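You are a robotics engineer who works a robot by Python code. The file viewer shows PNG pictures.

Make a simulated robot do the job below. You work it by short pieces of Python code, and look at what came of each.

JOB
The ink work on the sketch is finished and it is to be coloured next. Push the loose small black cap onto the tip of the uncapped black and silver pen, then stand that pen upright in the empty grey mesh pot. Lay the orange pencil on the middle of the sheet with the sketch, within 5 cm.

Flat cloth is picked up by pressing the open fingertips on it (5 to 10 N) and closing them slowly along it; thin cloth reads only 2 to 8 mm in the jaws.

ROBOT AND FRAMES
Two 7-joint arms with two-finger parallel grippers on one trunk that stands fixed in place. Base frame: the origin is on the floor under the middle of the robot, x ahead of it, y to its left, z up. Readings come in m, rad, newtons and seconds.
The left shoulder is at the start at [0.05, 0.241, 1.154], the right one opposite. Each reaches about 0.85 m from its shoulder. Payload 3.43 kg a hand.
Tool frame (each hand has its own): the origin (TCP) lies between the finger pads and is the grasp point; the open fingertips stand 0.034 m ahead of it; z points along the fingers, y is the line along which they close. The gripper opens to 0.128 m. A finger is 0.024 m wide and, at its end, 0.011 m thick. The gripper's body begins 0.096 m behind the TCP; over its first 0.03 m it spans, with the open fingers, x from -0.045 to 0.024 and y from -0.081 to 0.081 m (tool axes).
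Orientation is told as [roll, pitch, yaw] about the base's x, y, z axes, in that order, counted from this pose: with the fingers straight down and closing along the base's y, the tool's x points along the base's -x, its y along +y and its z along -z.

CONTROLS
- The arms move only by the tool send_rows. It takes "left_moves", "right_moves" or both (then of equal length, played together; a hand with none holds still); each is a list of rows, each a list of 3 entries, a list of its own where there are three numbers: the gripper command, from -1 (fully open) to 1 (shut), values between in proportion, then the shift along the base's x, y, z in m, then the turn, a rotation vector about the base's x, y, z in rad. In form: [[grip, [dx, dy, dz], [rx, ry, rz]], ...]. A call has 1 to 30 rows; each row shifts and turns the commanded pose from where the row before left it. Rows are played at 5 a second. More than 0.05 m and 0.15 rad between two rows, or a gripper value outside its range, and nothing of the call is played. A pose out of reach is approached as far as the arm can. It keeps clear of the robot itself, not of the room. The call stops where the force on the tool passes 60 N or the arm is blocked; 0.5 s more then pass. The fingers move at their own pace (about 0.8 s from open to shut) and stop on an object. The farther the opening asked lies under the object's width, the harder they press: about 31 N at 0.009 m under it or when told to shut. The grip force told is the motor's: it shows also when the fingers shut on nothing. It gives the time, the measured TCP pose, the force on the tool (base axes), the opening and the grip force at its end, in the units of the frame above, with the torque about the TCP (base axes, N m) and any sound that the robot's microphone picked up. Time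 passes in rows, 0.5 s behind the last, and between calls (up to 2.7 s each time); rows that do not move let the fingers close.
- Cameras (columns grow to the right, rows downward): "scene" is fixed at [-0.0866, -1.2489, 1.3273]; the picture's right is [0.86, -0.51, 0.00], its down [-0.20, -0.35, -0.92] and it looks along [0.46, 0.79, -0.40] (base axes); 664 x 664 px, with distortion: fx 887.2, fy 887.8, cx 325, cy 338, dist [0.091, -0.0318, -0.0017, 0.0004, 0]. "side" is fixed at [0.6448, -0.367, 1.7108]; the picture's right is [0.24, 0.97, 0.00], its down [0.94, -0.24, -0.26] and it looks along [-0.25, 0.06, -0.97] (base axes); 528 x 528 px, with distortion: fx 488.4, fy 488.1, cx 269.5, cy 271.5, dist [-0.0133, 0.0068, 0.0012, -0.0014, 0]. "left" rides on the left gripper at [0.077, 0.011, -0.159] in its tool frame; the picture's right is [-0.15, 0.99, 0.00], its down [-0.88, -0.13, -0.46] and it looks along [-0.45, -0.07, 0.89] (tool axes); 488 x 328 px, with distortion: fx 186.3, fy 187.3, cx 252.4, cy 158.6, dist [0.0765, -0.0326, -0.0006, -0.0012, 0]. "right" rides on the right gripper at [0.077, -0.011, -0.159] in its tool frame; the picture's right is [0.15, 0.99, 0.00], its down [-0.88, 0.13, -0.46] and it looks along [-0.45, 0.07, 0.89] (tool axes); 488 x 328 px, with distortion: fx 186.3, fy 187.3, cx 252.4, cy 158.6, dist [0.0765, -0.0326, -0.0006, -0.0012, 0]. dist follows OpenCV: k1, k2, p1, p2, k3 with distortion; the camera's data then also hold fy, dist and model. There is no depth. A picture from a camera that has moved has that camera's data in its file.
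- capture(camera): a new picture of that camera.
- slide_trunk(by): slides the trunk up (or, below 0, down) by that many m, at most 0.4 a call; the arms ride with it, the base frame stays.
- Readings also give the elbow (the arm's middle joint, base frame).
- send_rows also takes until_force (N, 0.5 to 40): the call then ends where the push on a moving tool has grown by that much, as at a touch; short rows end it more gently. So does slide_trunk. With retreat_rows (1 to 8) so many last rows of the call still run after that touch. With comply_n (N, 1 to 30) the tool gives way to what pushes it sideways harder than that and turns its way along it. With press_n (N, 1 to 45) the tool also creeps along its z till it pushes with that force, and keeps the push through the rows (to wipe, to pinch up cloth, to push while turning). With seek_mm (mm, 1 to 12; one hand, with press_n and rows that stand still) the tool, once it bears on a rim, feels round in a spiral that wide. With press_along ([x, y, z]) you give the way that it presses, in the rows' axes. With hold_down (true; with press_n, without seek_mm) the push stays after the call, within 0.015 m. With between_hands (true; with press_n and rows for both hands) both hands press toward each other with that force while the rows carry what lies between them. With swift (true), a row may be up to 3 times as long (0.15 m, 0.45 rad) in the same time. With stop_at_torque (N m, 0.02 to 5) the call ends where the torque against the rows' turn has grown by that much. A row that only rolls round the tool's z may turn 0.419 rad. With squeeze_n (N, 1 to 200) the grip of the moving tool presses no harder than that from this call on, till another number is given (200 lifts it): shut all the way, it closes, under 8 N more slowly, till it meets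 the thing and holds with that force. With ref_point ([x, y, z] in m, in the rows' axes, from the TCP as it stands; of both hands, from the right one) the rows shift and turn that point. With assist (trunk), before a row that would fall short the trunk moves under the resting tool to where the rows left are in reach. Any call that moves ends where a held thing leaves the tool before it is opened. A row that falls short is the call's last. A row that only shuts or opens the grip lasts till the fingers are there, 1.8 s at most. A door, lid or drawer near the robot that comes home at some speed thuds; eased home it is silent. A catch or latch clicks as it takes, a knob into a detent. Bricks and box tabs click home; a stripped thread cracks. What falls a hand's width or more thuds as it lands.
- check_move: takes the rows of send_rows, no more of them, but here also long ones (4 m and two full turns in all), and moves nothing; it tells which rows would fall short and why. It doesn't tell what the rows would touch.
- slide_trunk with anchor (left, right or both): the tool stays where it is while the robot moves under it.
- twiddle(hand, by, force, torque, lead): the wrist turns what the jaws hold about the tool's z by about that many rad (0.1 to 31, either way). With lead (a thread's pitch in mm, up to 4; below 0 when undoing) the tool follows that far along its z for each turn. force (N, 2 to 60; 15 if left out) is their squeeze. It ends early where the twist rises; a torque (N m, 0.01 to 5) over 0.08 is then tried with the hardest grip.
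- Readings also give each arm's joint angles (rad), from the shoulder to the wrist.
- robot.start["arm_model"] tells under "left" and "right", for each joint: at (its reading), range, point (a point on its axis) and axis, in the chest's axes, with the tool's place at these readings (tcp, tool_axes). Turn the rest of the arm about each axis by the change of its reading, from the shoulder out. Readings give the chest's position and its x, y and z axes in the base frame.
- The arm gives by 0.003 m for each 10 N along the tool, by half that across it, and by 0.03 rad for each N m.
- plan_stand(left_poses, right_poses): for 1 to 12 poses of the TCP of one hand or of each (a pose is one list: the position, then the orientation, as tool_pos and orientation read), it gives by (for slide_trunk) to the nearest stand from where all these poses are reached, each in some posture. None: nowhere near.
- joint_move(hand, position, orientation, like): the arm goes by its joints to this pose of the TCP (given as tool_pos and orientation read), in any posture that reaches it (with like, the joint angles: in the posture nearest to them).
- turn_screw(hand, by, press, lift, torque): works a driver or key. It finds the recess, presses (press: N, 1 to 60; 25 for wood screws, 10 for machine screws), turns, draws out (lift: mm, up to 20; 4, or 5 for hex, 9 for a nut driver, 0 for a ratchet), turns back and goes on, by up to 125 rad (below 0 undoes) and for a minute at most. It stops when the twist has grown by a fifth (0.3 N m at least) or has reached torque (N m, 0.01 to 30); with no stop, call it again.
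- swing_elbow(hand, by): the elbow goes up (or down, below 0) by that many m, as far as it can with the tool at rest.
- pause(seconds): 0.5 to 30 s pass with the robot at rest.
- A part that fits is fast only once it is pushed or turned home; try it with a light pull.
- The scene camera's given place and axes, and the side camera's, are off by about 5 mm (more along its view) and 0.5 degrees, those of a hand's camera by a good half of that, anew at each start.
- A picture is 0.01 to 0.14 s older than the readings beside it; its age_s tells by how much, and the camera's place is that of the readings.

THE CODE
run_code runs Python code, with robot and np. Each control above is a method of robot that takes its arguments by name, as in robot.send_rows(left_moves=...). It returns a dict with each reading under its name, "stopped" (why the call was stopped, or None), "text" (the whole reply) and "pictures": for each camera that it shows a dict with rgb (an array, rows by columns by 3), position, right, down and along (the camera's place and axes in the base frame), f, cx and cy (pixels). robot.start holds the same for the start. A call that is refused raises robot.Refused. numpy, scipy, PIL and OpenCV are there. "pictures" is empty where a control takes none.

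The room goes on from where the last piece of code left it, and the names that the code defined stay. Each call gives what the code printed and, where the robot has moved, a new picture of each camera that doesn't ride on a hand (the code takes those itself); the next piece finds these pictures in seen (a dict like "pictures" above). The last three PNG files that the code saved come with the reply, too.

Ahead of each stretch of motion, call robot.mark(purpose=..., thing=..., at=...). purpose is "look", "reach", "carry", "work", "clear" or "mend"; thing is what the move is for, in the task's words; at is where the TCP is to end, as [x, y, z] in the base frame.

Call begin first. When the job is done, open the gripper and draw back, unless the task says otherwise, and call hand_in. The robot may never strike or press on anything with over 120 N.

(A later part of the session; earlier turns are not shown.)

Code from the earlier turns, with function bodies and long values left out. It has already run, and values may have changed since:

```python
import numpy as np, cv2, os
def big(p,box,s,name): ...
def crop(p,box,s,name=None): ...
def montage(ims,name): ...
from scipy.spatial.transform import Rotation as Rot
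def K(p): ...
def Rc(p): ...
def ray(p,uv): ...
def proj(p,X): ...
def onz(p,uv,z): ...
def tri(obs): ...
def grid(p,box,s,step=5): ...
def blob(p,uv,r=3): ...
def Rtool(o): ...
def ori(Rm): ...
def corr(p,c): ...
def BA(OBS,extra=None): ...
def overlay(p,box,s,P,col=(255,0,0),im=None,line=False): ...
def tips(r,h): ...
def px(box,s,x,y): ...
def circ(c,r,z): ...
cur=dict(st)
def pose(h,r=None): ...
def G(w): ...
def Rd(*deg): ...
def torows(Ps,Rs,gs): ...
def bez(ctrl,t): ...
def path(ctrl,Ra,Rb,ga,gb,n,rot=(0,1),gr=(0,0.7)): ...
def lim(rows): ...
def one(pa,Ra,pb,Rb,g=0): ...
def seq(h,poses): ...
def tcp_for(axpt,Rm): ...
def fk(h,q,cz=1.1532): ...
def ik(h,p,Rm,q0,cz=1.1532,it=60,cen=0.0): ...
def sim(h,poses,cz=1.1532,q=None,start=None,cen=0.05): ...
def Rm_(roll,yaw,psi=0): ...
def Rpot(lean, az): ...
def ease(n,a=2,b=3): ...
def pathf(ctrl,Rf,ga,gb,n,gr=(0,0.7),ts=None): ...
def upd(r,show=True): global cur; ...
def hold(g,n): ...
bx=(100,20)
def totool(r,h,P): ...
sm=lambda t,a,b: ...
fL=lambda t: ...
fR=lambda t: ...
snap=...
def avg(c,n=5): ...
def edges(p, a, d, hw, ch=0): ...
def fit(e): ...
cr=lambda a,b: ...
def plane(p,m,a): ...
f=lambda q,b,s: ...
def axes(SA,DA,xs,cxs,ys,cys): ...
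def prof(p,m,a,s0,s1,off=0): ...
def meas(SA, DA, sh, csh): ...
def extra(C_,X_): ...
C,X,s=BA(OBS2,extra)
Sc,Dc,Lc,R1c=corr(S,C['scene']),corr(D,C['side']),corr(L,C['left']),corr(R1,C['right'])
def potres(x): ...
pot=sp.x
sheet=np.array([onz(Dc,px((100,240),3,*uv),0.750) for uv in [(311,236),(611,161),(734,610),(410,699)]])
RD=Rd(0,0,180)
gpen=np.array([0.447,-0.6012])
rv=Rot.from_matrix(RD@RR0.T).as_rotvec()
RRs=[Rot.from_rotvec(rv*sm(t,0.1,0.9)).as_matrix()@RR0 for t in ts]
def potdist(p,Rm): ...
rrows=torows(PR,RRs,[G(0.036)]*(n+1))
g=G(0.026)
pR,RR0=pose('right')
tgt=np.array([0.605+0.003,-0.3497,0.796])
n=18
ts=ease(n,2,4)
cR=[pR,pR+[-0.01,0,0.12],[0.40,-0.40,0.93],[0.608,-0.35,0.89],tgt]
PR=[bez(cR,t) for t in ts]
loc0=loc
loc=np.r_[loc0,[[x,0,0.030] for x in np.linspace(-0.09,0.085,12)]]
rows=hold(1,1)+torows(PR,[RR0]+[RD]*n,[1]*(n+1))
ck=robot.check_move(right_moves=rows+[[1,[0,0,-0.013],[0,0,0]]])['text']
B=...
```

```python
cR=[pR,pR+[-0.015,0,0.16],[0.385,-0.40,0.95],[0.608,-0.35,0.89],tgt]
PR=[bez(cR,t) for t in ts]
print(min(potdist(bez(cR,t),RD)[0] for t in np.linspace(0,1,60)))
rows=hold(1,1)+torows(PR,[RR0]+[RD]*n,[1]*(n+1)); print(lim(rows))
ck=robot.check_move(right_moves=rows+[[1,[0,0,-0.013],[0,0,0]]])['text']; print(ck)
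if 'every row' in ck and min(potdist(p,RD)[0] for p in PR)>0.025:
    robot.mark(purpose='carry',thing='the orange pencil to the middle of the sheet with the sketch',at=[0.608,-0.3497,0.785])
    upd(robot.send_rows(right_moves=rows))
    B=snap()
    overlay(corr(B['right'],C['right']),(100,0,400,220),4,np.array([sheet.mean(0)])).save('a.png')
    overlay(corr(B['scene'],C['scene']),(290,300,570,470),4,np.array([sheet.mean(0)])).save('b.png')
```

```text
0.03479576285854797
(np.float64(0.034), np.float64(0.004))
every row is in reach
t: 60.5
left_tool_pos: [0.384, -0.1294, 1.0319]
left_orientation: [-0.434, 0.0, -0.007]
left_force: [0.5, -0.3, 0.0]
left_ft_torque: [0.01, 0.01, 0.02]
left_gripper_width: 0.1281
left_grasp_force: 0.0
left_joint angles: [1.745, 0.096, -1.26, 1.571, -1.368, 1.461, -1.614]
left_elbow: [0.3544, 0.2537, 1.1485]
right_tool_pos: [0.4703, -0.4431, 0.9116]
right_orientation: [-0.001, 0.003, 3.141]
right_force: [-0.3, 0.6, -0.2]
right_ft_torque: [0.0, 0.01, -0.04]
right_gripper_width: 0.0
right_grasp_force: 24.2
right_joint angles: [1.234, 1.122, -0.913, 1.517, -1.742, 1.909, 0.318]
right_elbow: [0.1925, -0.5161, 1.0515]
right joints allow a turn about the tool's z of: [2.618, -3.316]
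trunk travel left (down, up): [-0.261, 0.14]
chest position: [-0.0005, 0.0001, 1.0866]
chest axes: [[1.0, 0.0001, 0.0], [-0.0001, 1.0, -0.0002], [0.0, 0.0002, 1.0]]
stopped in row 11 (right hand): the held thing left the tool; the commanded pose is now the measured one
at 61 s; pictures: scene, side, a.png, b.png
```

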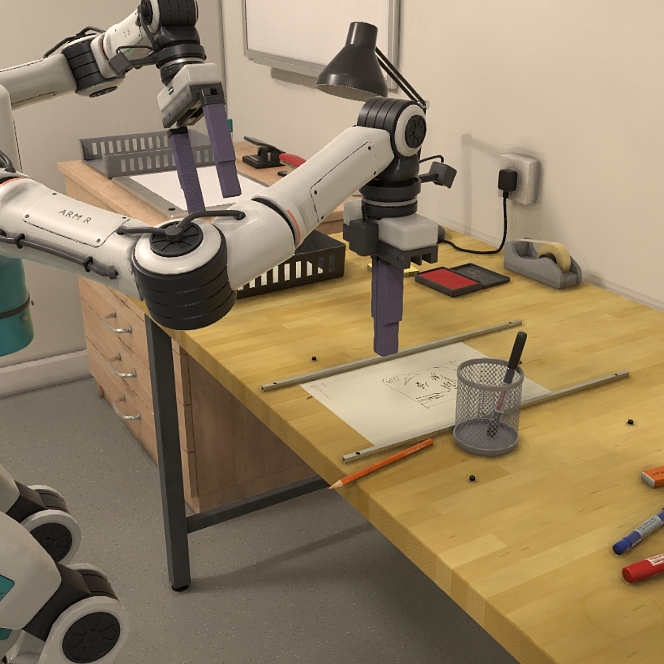

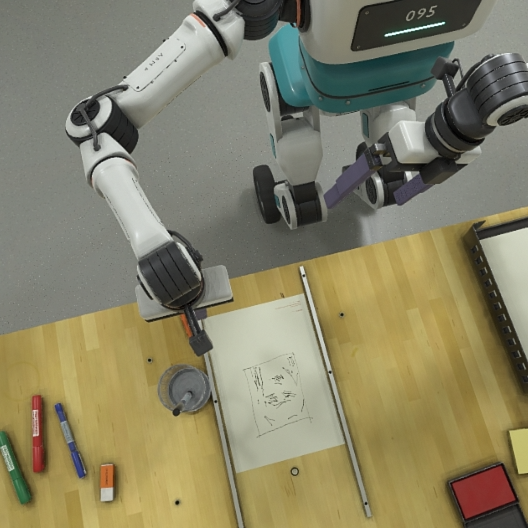

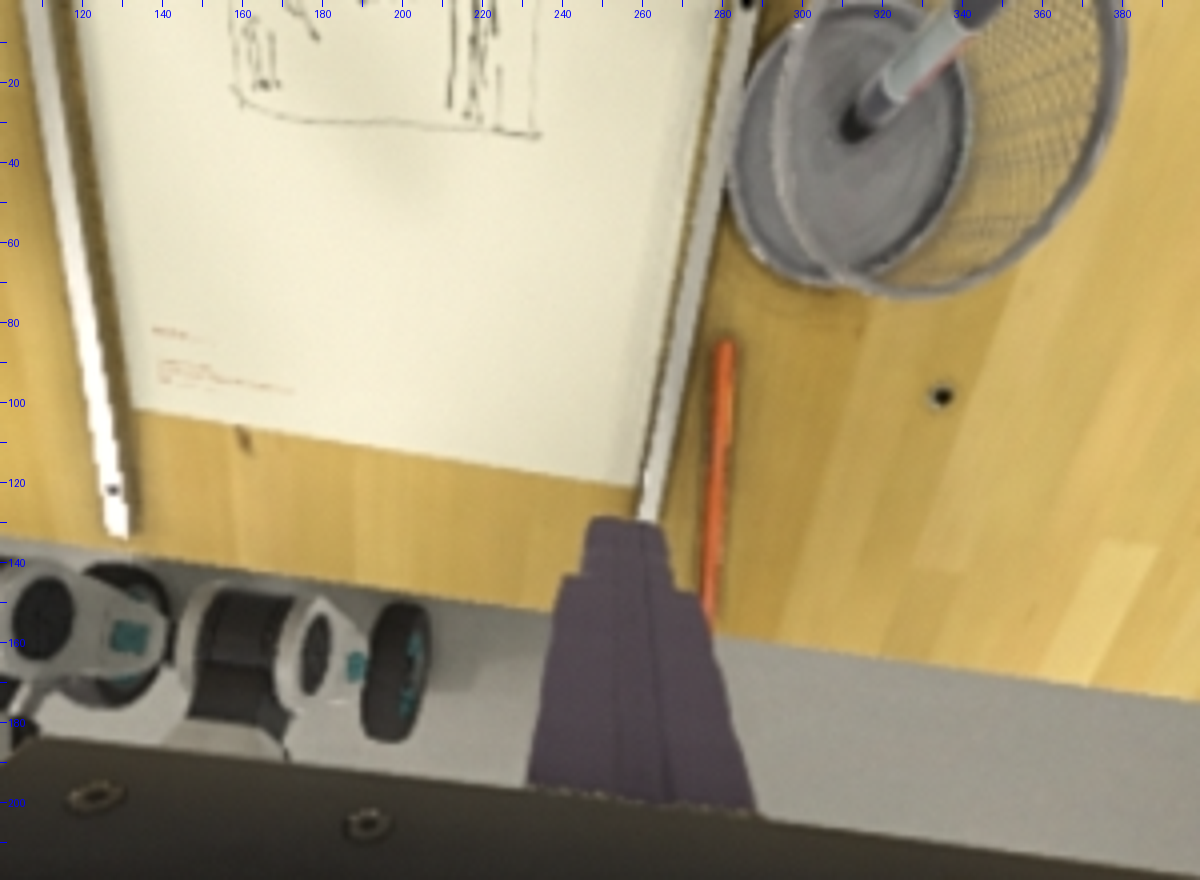

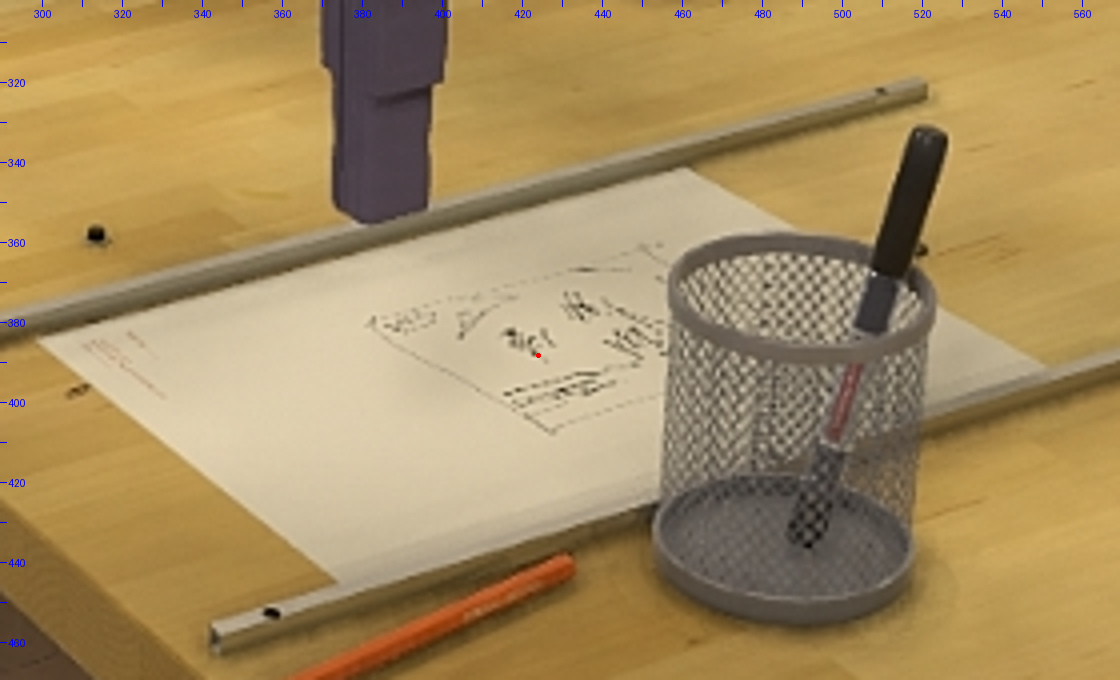

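```python
B2=snap()
Sx,Dx,Rx,Lx=[corr(B2[c],C[c]) for c in ('scene','side','right','left')]
grid(B2['scene'],(315,425,445,505),9).save('a.png')
montage([grid(B2['right'],(240,70,310,180),8),grid(B2['side'],(160,285,215,345),10)],'b.png')
crop(B2['left'],(0,0,488,328),2.5,'c.png')
print([onz(Rx,u,0.7537).round(4) for u in [(281,84.5),(278.7,120),(276.5,148)]])
print('edge',[onz(Rx,u,0.75).round(4) for u in [(279,157.7),(330,165),(390,173.5),(235,151.7)]])
print('edge R1',[onz(R1c,px(bx,4,*u),0.75).round(4) for u in [(560,554),(680,556),(1000,561)]])
```

```text
[array([ 0.5203, -0.4787,  0.7537]), array([ 0.4649, -0.4871,  0.7537]), array([ 0.413 , -0.4942,  0.7537])]
edge [array([ 0.3923, -0.5039,  0.75  ]), array([ 0.3915, -0.6049,  0.75  ]), array([ 0.3906, -0.7241,  0.75  ]), array([ 0.3922, -0.4185,  0.75  ])]
edge R1 [array([ 0.3911, -0.4909,  0.75  ]), array([ 0.3907, -0.534 ,  0.75  ]), array([ 0.39  , -0.6469,  0.75  ])]
at 61 s; pictures: a.png, b.png, c.png
```

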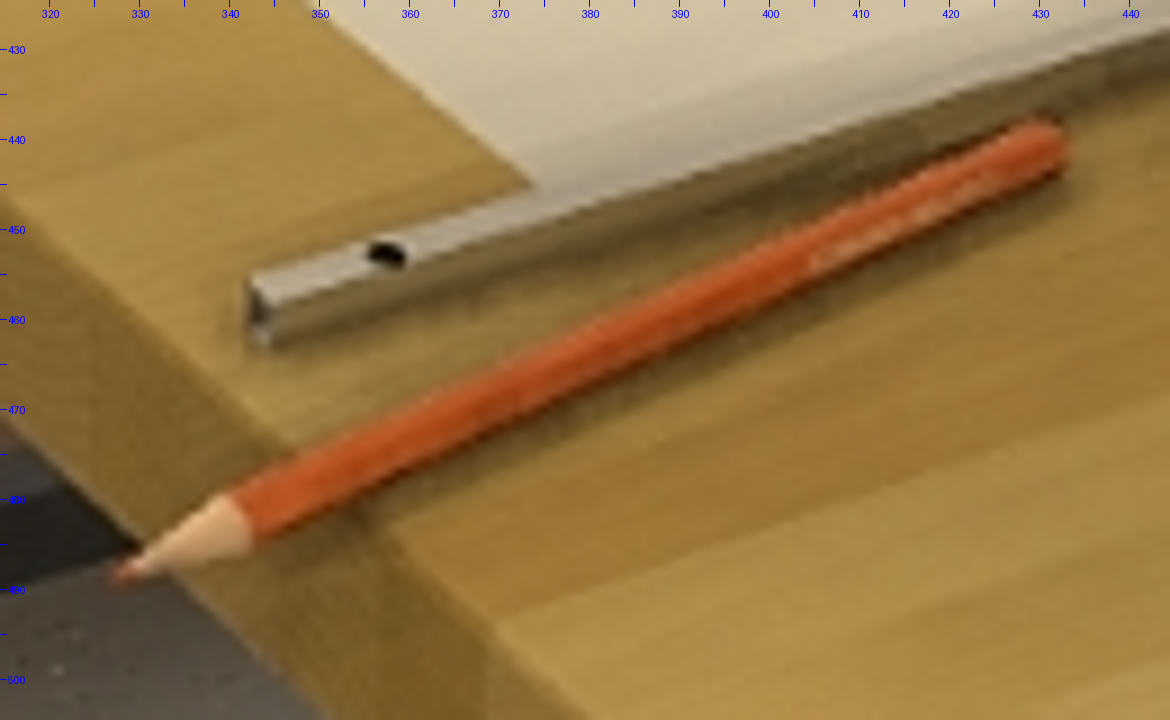

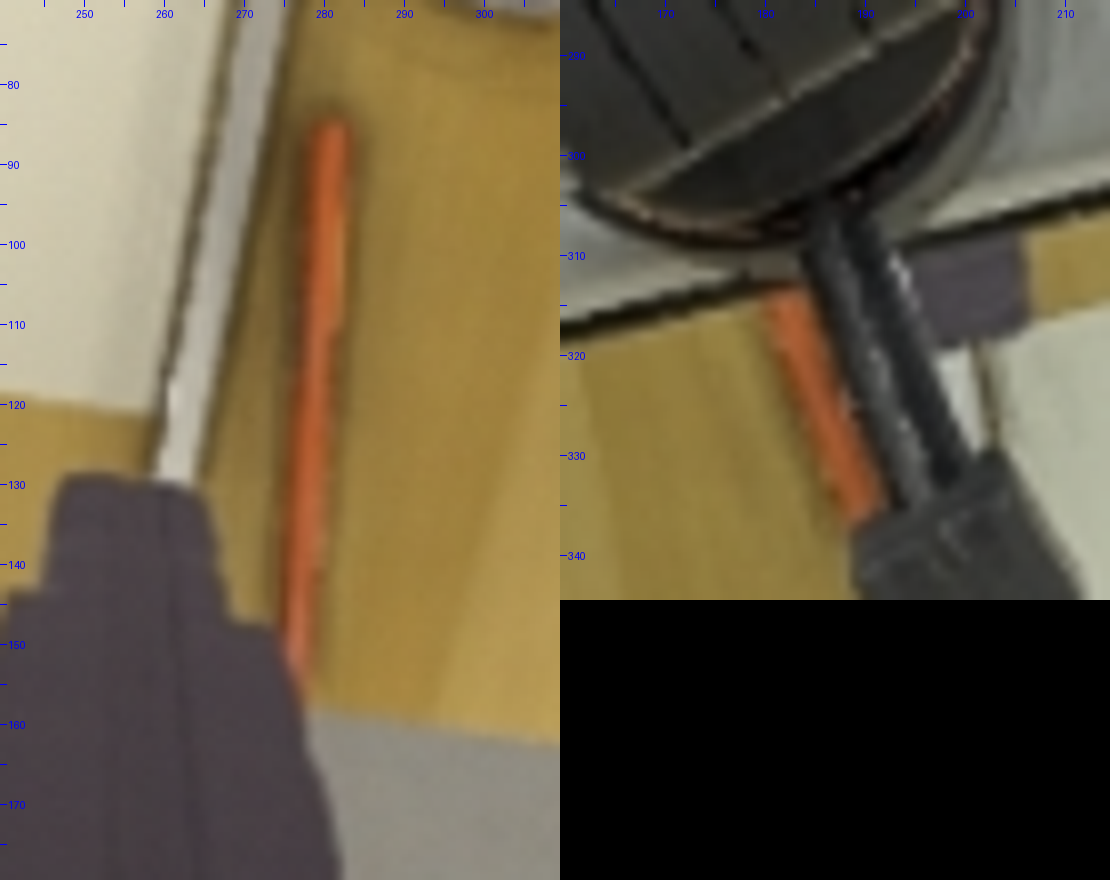

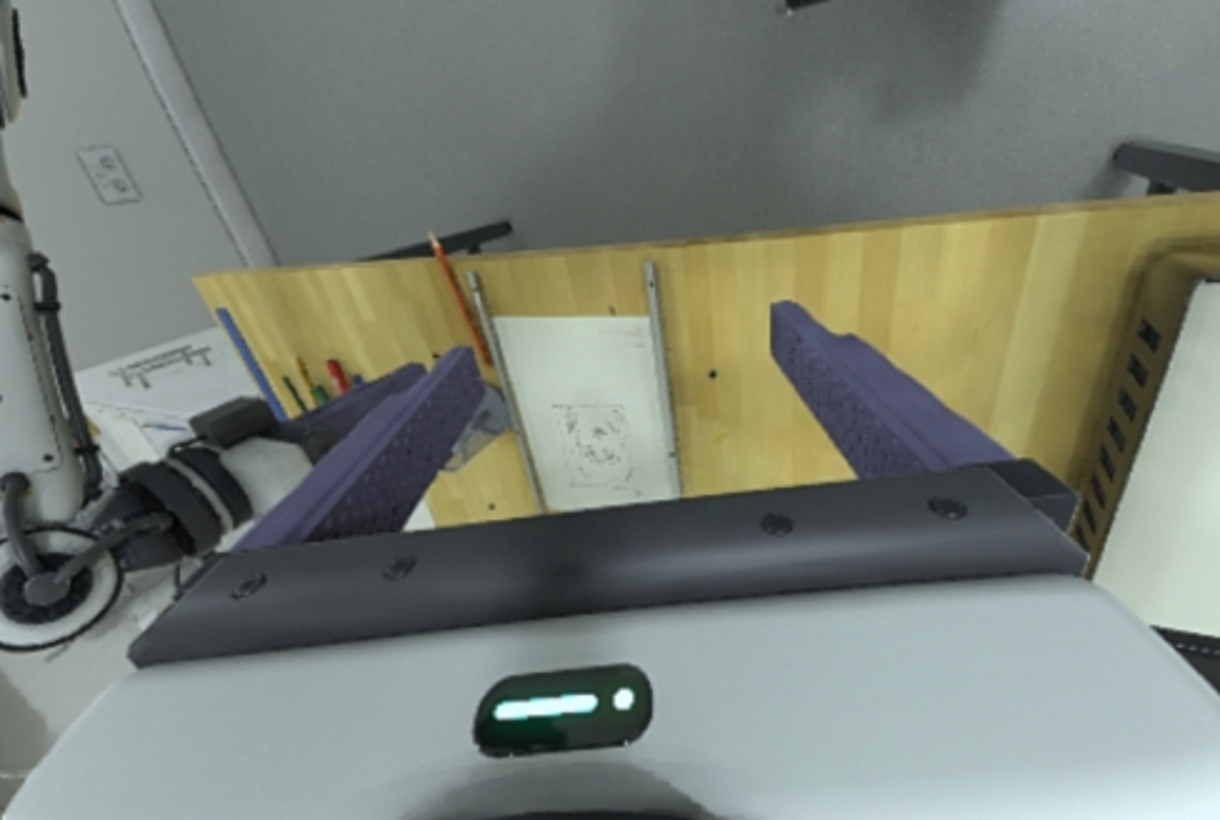

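```python
prear=np.array([0.5203,-0.4787]); pd=prear-np.array([0.413,-0.4942]); pd/=np.linalg.norm(pd); pyaw=np.degrees(np.arctan2(pd[1],pd[0]))
print(pyaw,onz(Sx,(327,488.7),.7537),onz(Sx,(431.5,440.5),.7537))
gp2=prear-pd*0.094; print(gp2)
pR,RR0=pose('right'); RD2=Rd(0,0,180+pyaw)
rows=path([pR,[*gp2,0.87],[*gp2,0.806]],RR0,RD2,G(0.021),G(0.021),8)
robot.mark(purpose='mend',thing='pick the fallen orange pencil up again',at=[*gp2.round(4).tolist(),0.784])
upd(robot.send_rows(right_moves=rows))
B3=snap(); R3c=corr(B3['right'],C['right'])
overlay(R3c,(190,20,330,220),5,np.array([[*(prear-pd*k),.7537] for k in (0,0.05,0.094,0.15)])).save('a.png')
crop(B3['scene'],(315,400,445,505),8,'b.png')
```

```text
8.219790430412568 [ 0.35092617 -0.50378916  0.7537    ] [ 0.52155134 -0.47801953  0.7537    ]
[ 0.42726567 -0.49213926]
t: 62.9
left_tool_pos: [0.3843, -0.1295, 1.0315]
left_orientation: [-0.433, 0.0, -0.005]
left_force: [0.2, -0.8, -0.9]
left_ft_torque: [0.03, 0.03, 0.03]
left_gripper_width: 0.1281
left_grasp_force: 0.2
left_joint angles: [1.745, 0.096, -1.26, 1.571, -1.368, 1.461, -1.614]
left_elbow: [0.3547, 0.2521, 1.1472]
right_tool_pos: [0.4275, -0.4937, 0.8054]
right_orientation: [-0.001, -0.002, -3.0]
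right_force: [-0.1, -0.5, 0.1]
right_ft_torque: [0.01, -0.01, 0.03]
right_gripper_width: 0.0209
right_grasp_force: 0.0
right_joint angles: [0.951, 1.325, -0.967, 1.585, -1.712, 1.576, 0.073]
right_elbow: [0.1305, -0.5366, 1.0436]
right joints allow a turn about the tool's z of: [2.793, -2.967]
trunk travel left (down, up): [-0.261, 0.14]
chest position: [-0.0004, -0.0001, 1.0866]
chest axes: [[1.0, 0.0, -0.0001], [0.0, 1.0, 0.0], [0.0001, 0.0, 1.0]]
at 63 s; pictures: scene, side, a.png, b.png
```

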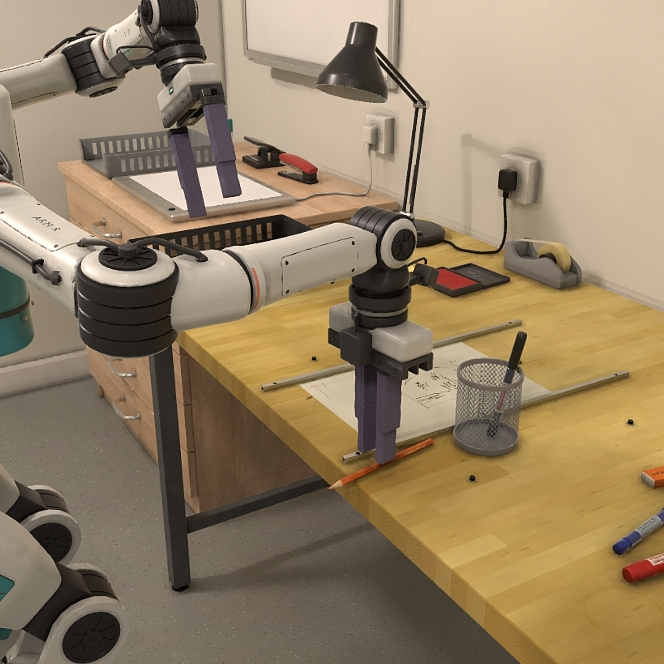

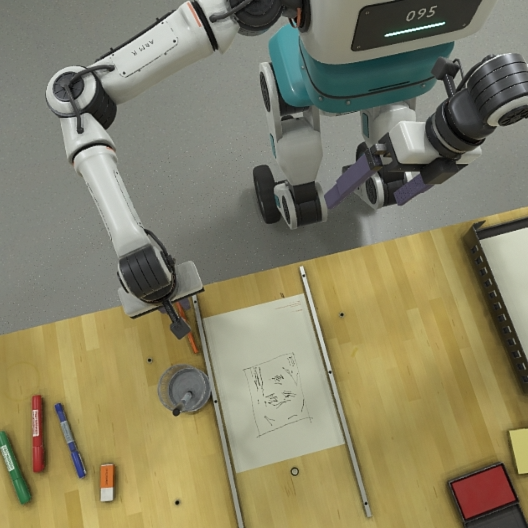

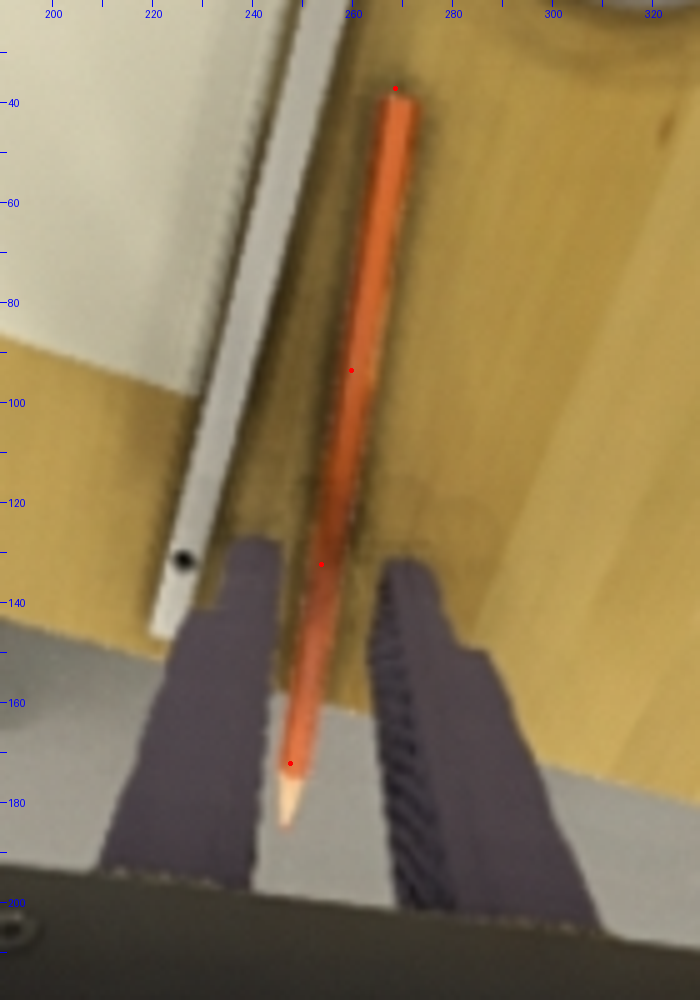

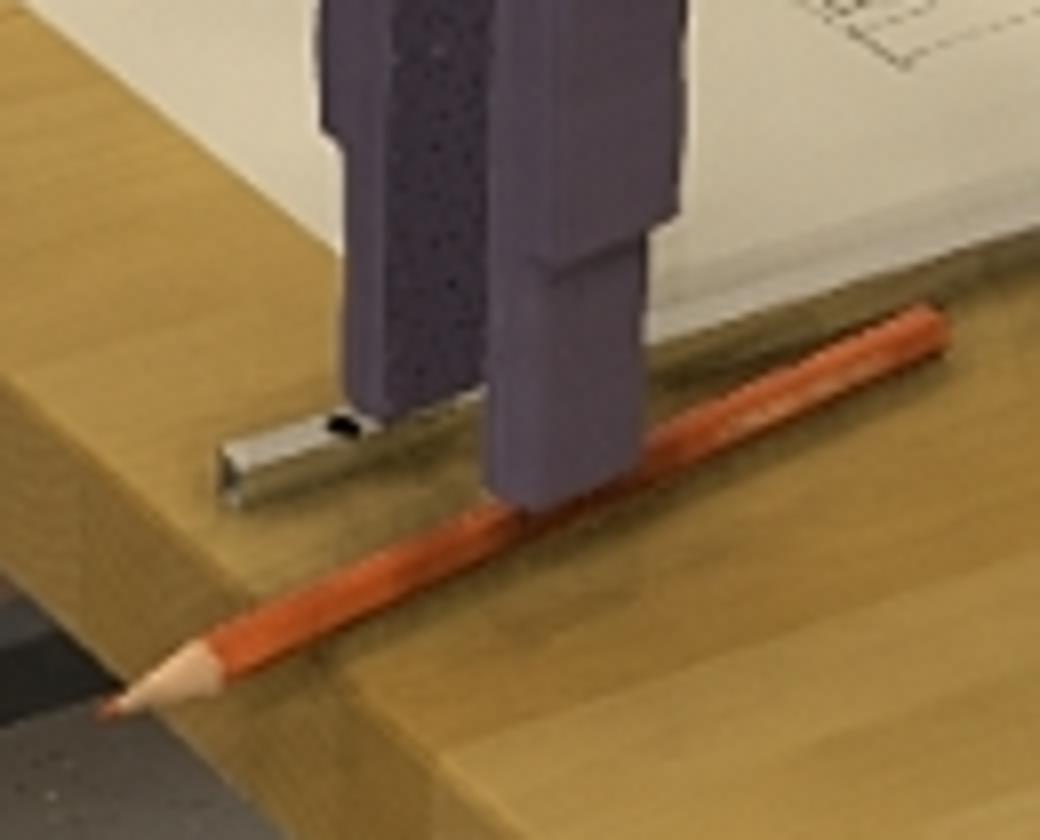

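```python
pR,RR0=pose('right'); g=G(0.021)
rows=[[g,[0,0.0003,-0.005],[0,0,0]] for _ in range(3)]+[[g,[0,0,-0.003],[0,0,0]]]+[[g,[0,0,-0.0012],[0,0,0]] for _ in range(9)]
upd(robot.send_rows(right_moves=rows,until_force=3))
if 0.782<cur['right_tool_pos'][2]<0.7865:
    upd(robot.send_rows(right_moves=[[1,[0,0,-0.0004],[0,0,0]]]+hold(1,4),squeeze_n=8))
B3=snap()
crop(B3['right'],(190,20,330,220),5,'a.png')
crop(B3['scene'],(315,400,445,505),8,'b.png')
```

```text
t: 65.3
left_tool_pos: [0.3842, -0.1295, 1.0316]
left_orientation: [-0.433, 0.0, -0.007]
left_force: [0.5, -0.2, 0.3]
left_ft_torque: [0.0, -0.01, 0.0]
left_gripper_width: 0.1281
left_grasp_force: 0.0
left_joint angles: [1.745, 0.096, -1.26, 1.571, -1.368, 1.461, -1.614]
left_elbow: [0.3547, 0.2521, 1.1472]
right_tool_pos: [0.4275, -0.4931, 0.7831]
right_orientation: [-0.001, -0.002, -3.0]
right_force: [-0.1, -0.4, 0.1]
right_ft_torque: [0.02, -0.01, 0.01]
right_gripper_width: 0.0209
right_grasp_force: 0.0
right_joint angles: [0.913, 1.316, -0.983, 1.574, -1.726, 1.522, 0.075]
right_elbow: [0.1294, -0.5358, 1.0385]
right joints allow a turn about the tool's z of: [2.967, -2.967]
trunk travel left (down, up): [-0.259, 0.142]
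chest position: [-0.0005, -0.0001, 1.0866]
chest axes: [[1.0, 0.0, 0.0], [0.0, 1.0, 0.0], [0.0, 0.0, 1.0]]
stopped in row 9 (right hand): the force on the tool changed by as much as was asked; the commanded pose now lies on the row's line, as far along as the tool got
t: 67.4
left_tool_pos: [0.3841, -0.1294, 1.0316]
left_orientation: [-0.433, 0.0, -0.007]
left_force: [-0.9, -0.5, 0.7]
left_mean force: [0.21, -0.05, 0.07]
left_ft_torque: [0.0, 0.03, -0.02]
left_gripper_width: 0.1281
left_grasp_force: 0.0
left_joint angles: [1.745, 0.096, -1.26, 1.571, -1.368, 1.461, -1.614]
left_elbow: [0.3547, 0.2521, 1.1472]
right_tool_pos: [0.4275, -0.4929, 0.7831]
right_orientation: [-0.001, -0.001, -3.0]
right_force: [0.5, 0.6, 3.2]
right_mean force: [-0.24, 0.14, 2.56]
right_ft_torque: [-0.02, -0.06, -0.01]
right_gripper_width: 0.0071
right_grasp_force: 21.1
right_joint angles: [0.913, 1.316, -0.983, 1.576, -1.726, 1.52, 0.075]
right_elbow: [0.1318, -0.5381, 1.0357]
right joints allow a turn about the tool's z of: [2.967, -2.967]
trunk travel left (down, up): [-0.259, 0.142]
chest position: [-0.0006, 0.0001, 1.0866]
chest axes: [[1.0, 0.0, 0.0002], [0.0, 1.0, -0.0002], [-0.0002, 0.0002, 1.0]]
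at 67 s; pictures: scene, side, a.png, b.png
```

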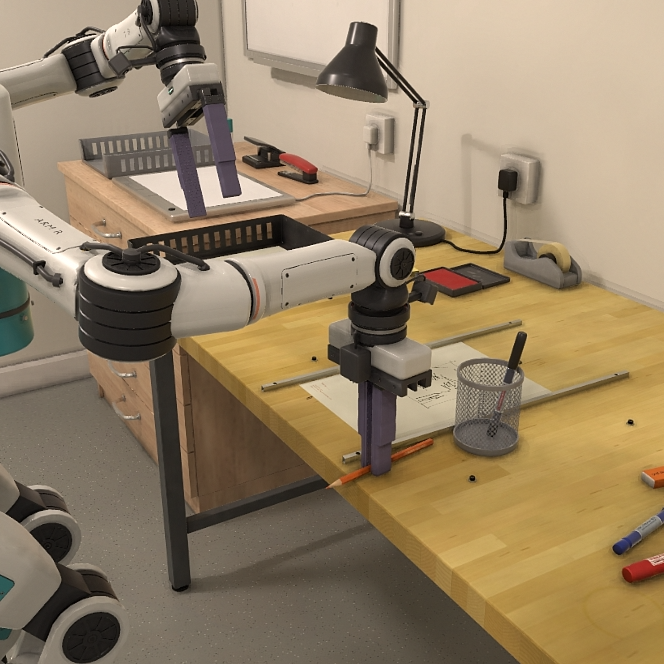

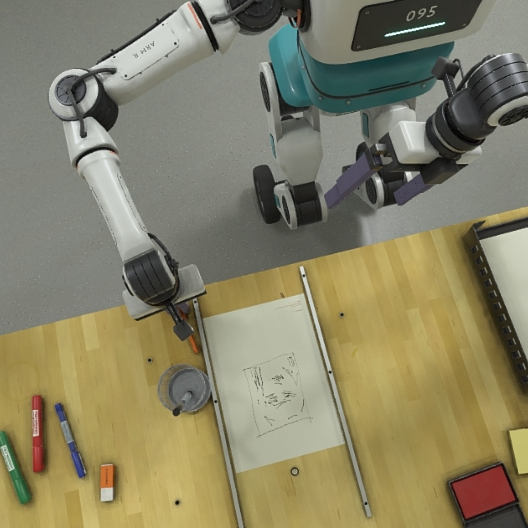

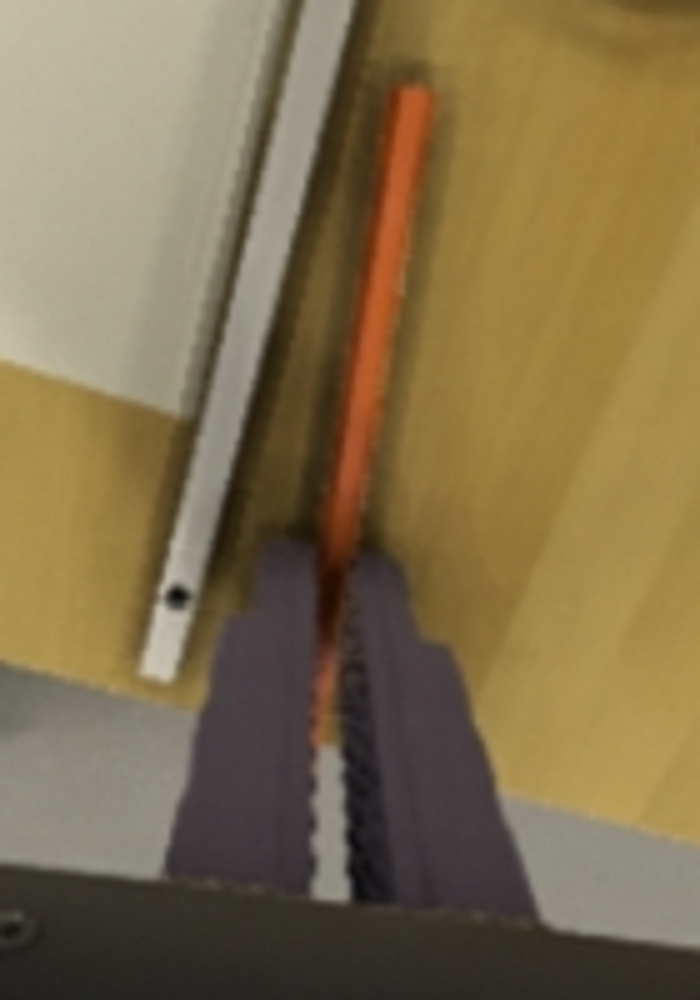

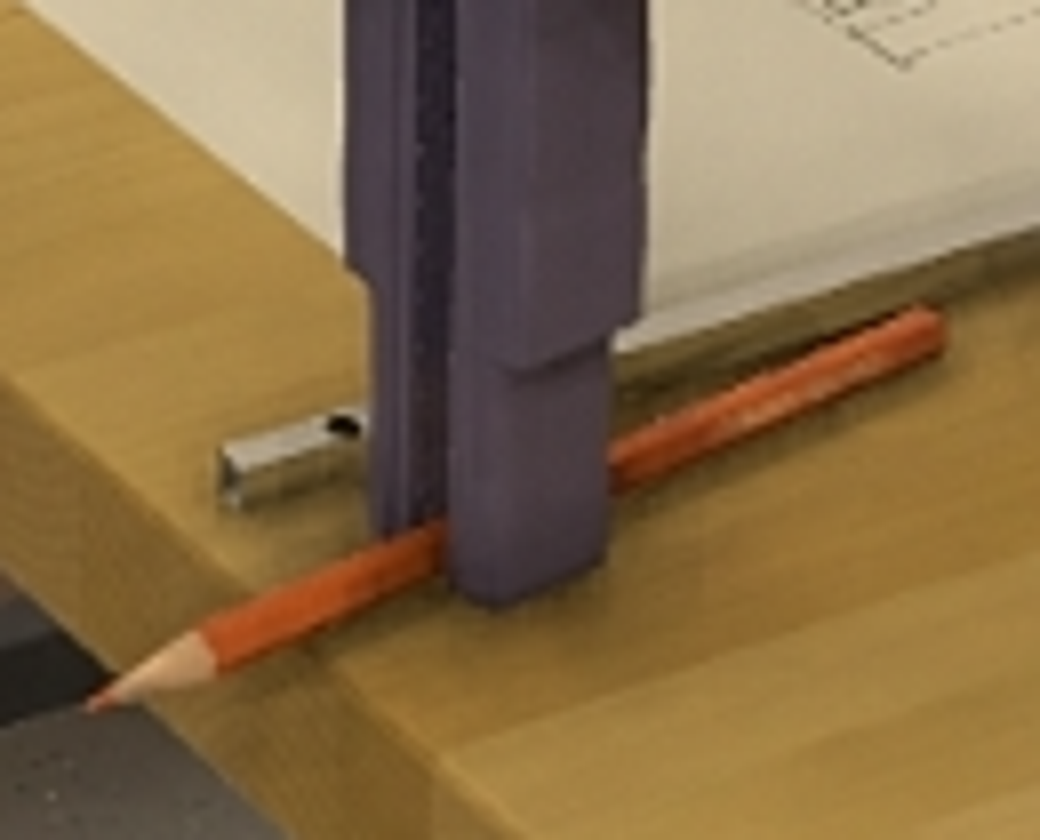

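```python
pR,RR0=pose('right')
tgt=np.array([*(sheet.mean(0)[:2]-0.007*pd),0.791])
n=20; ts=ease(n,3,4)
cR=[pR,pR+[0,0,0.05],[0.43,-0.40,0.808],[tgt[0],tgt[1],0.82],tgt]
PR=[bez(cR,t) for t in ts]
loc=np.r_[loc0[np.abs(loc0[:,1])>0.03][:0],loc0,[[x,0,0.030] for x in np.linspace(-0.08,0.095,12)]]
print(min(potdist(bez(cR,t),RR0)[0] for t in np.linspace(0,1,60))); print(np.round(PR,3))
rows=torows(PR,[RR0]*(n+1),[1]*(n+1)); print(lim(rows))
railok=all(p[2]>0.80 for p in [bez(cR,t) for t in np.linspace(0,1,200)] if -0.484<p[1]<-0.425)
ck=robot.check_move(right_moves=rows+[[1,[0,0,-0.01],[0,0,0]]])['text']; print(ck,railok)
if 'every row' in ck and railok and min(potdist(p,RR0)[0] for p in PR)>0.02:
    robot.mark(purpose='carry',thing='the orange pencil to the middle of the sheet with the sketch',at=[*tgt[:2].round(4).tolist(),0.784])
    upd(robot.send_rows(right_moves=rows))
    B=snap()
    overlay(corr(B['right'],C['right']),(100,0,400,220),4,np.array([sheet.mean(0)])).save('a.png')
    overlay(corr(B['scene'],C['scene']),(290,300,570,470),4,np.array([sheet.mean(0)])).save('b.png')
```

```text
0.027636833668210715
[[ 0.428 -0.493  0.783]
 [ 0.428 -0.493  0.786]
 [ 0.428 -0.492  0.791]
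 [ 0.428 -0.489  0.798]
 [ 0.43  -0.482  0.805]
 [ 0.433 -0.473  0.809]
 [ 0.439 -0.462  0.812]
 [ 0.447 -0.45   0.814]
 [ 0.458 -0.437  0.815]
 [ 0.471 -0.423  0.815]
 [ 0.486 -0.41   0.815]
 [ 0.502 -0.398  0.814]
 [ 0.52  -0.386  0.812]
 [ 0.538 -0.376  0.811]
 [ 0.556 -0.367  0.808]
 [ 0.572 -0.36   0.806]
 [ 0.586 -0.355  0.802]
 [ 0.593 -0.352  0.798]
 [ 0.597 -0.351  0.795]
 [ 0.598 -0.351  0.792]
 [ 0.598 -0.351  0.791]]
(np.float64(0.0213), np.float64(0.0))
every row is in reach True
t: 71.6
left_tool_pos: [0.3855, -0.1289, 1.0319]
left_orientation: [-0.433, 0.0, -0.007]
left_force: [-0.7, -0.6, 0.1]
left_ft_torque: [0.02, -0.01, 0.01]
left_gripper_width: 0.1281
left_grasp_force: 0.0
left_joint angles: [1.745, 0.096, -1.26, 1.571, -1.368, 1.461, -1.614]
left_elbow: [0.3547, 0.2521, 1.1472]
right_tool_pos: [0.5981, -0.3484, 0.7926]
right_orientation: [-0.001, -0.002, -3.0]
right_force: [-0.2, 0.3, -0.2]
right_ft_torque: [0.0, -0.01, 0.0]
right_gripper_width: 0.0071
right_grasp_force: 21.0
right_joint angles: [1.244, 0.607, -1.07, 0.935, -1.97, 1.656, 0.103]
right_elbow: [0.305, -0.4044, 1.012]
right joints allow a turn about the tool's z of: [2.967, -3.142]
trunk travel left (down, up): [-0.259, 0.142]
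chest position: [-0.0005, -0.0001, 1.0866]
chest axes: [[1.0, 0.0, 0.0], [0.0, 1.0, 0.0], [0.0, 0.0, 1.0]]
at 72 s; pictures: scene, side, a.png, b.png
```

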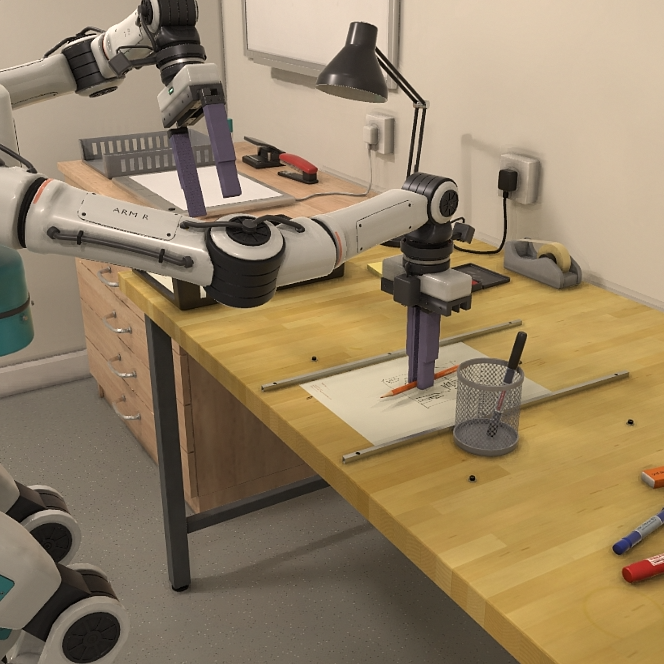

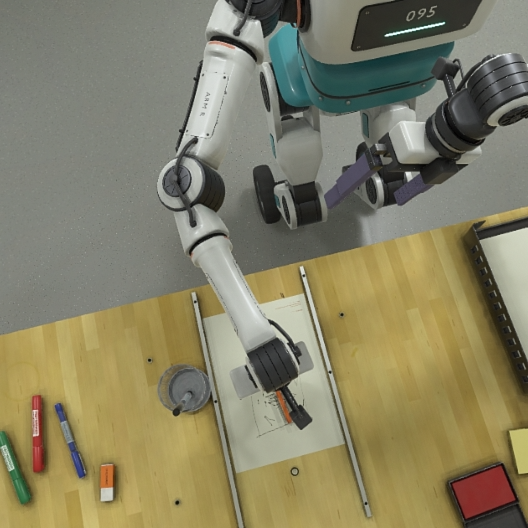

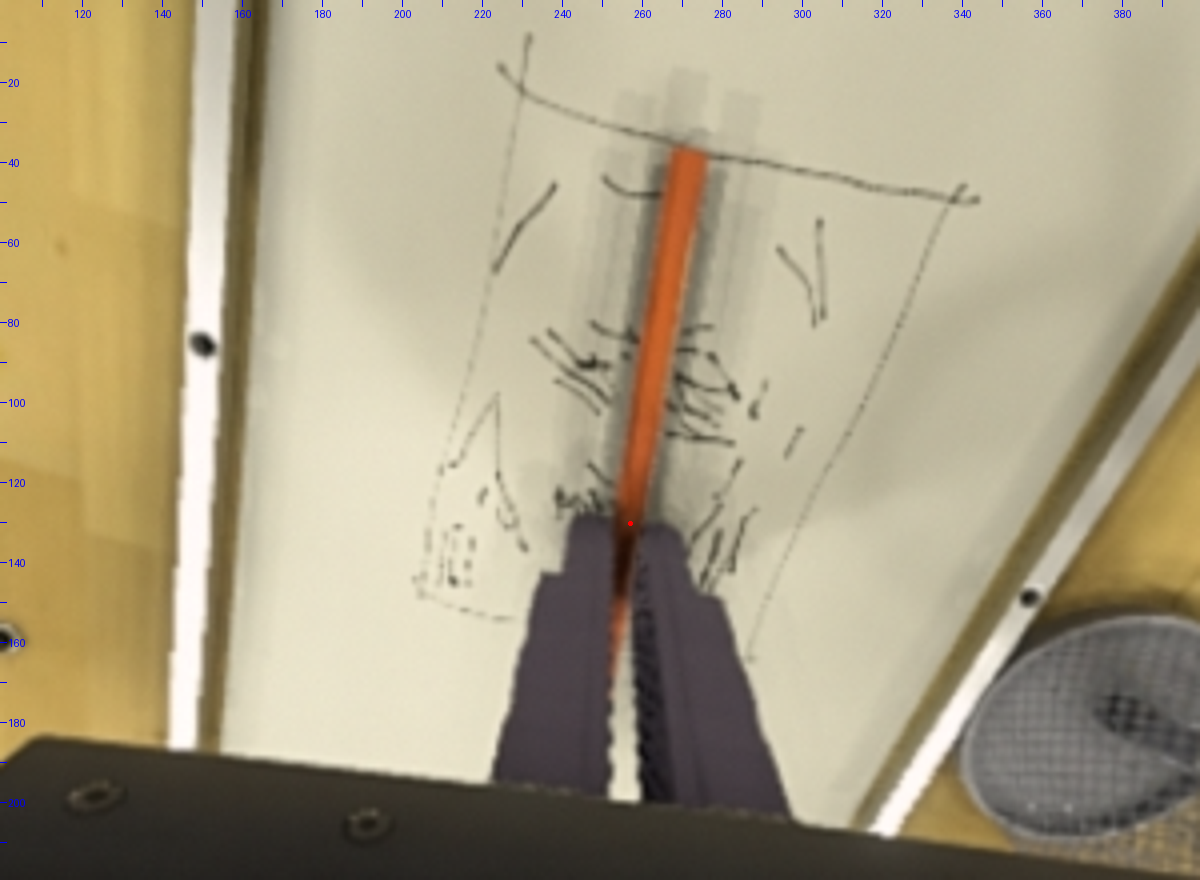

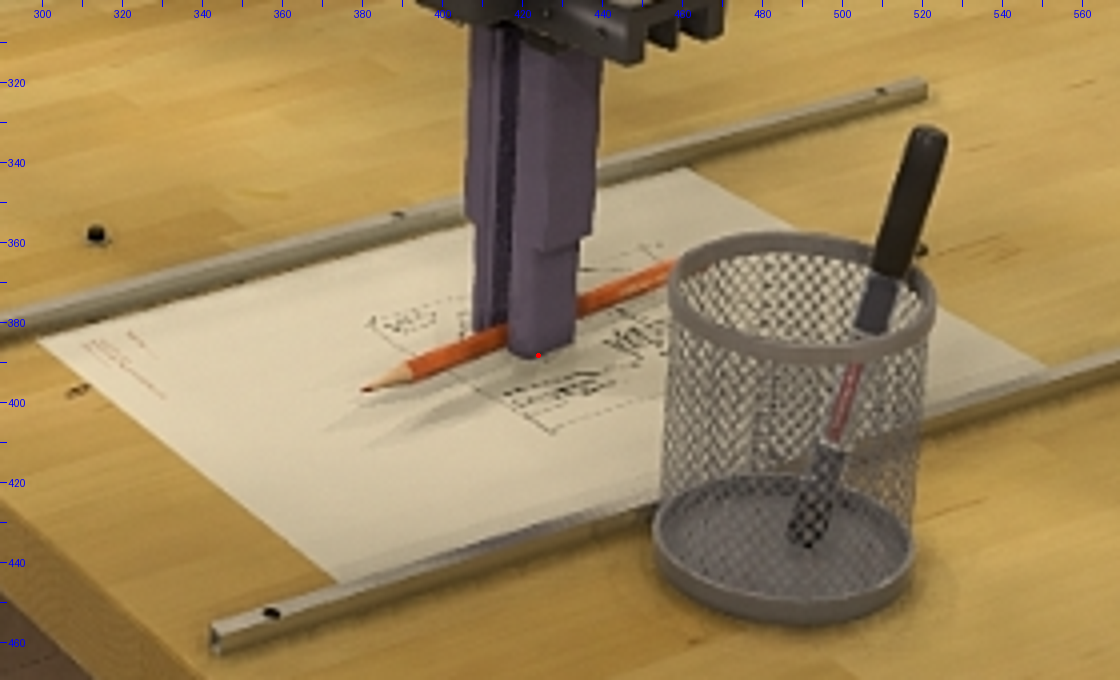

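```python
rows=[[1,[0,-0.0007,-0.0025],[0,0,0]] for _ in range(2)]+[[1,[0,0,-0.0012],[0,0,0]] for _ in range(9)]+[[1,[0,0,0.0008],[0,0,0]]]
upd(robot.send_rows(right_moves=rows,until_force=2.5,retreat_rows=1))
if 0.782<cur['right_tool_pos'][2]<0.7875:
    pR,RR0=pose('right'); parkR=np.array([0.47,-0.37,0.97])
    robot.mark(purpose='clear',thing='let go of the orange pencil on the sheet',at=parkR.tolist())
    upd(robot.send_rows(right_moves=hold(G(0.03),2)),False)
    print(cur['right_gripper_width'])
    if cur['right_gripper_width']>0.02:
        rows=path([pR,pR+[0,0,0.13],parkR],RR0,RR0,G(0.03),-1,11,gr=(0.3,1))
        ck=robot.check_move(right_moves=rows)['text']; print(ck,lim(rows))
        if 'every row' in ck: upd(robot.send_rows(right_moves=rows))
F=snap()
overlay(corr(F['scene'],C['scene']),(290,300,570,470),4,np.array([sheet.mean(0)])).save('a.png')
overlay(corr(F['side'],C['side']),(140,270,380,490),4,np.array([sheet.mean(0)])).save('b.png')
crop(F['right'],(0,0,488,328),2.5,'c.png')
```

```text
t: 73.8
left_tool_pos: [0.3855, -0.1288, 1.0319]
left_orientation: [-0.433, 0.0, -0.007]
left_force: [-0.6, 0.9, 0.2]
left_ft_torque: [0.03, -0.01, 0.0]
left_gripper_width: 0.1281
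left_grasp_force: 0.0
left_joint angles: [1.745, 0.096, -1.26, 1.571, -1.368, 1.461, -1.614]
left_elbow: [0.3547, 0.2521, 1.1472]
right_tool_pos: [0.598, -0.3512, 0.7859]
right_orientation: [-0.001, -0.002, -3.0]
right_force: [0.2, -0.1, -0.6]
right_ft_torque: [-0.02, -0.02, -0.02]
right_gripper_width: 0.0071
right_grasp_force: 21.2
right_joint angles: [1.236, 0.606, -1.072, 0.925, -1.97, 1.642, 0.094]
right_elbow: [0.2993, -0.4064, 1.0079]
right joints allow a turn about the tool's z of: [2.967, -3.142]
a touch in row 6; it went on from row 12
trunk travel left (down, up): [-0.259, 0.142]
chest position: [-0.0005, -0.0001, 1.0866]
chest axes: [[1.0, 0.0, 0.0], [0.0, 1.0, 0.0], [0.0, 0.0, 1.0]]
0.0303
every row is in reach (np.float64(0.0288), np.float64(0.0))
t: 77.5
left_tool_pos: [0.3854, -0.1289, 1.0319]
left_orientation: [-0.433, 0.0, -0.007]
left_force: [-1.4, 0.2, 0.0]
left_ft_torque: [0.01, 0.03, 0.0]
left_gripper_width: 0.1281
left_grasp_force: 0.1
left_joint angles: [1.751, 0.094, -1.257, 1.566, -1.365, 1.464, -1.616]
left_elbow: [0.3532, 0.248, 1.1455]
right_tool_pos: [0.4704, -0.3695, 0.9701]
right_orientation: [0.005, 0.001, -2.998]
right_force: [0.4, -0.7, 0.3]
right_ft_torque: [0.0, 0.04, 0.0]
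right_gripper_width: 0.1278
right_grasp_force: 0.0
right_joint angles: [1.679, 1.054, -1.337, 1.588, -1.51, 1.899, 0.407]
right_elbow: [0.2179, -0.5011, 1.1059]
right joints allow a turn about the tool's z of: [2.618, -3.316]
trunk travel left (down, up): [-0.259, 0.142]
chest position: [0.0008, 0.0009, 1.0856]
chest axes: [[1.0, 0.0, 0.0], [0.0, 1.0, 0.0], [0.0, 0.0, 1.0]]
at 77 s; pictures: scene, side, a.png, b.png, c.png
```

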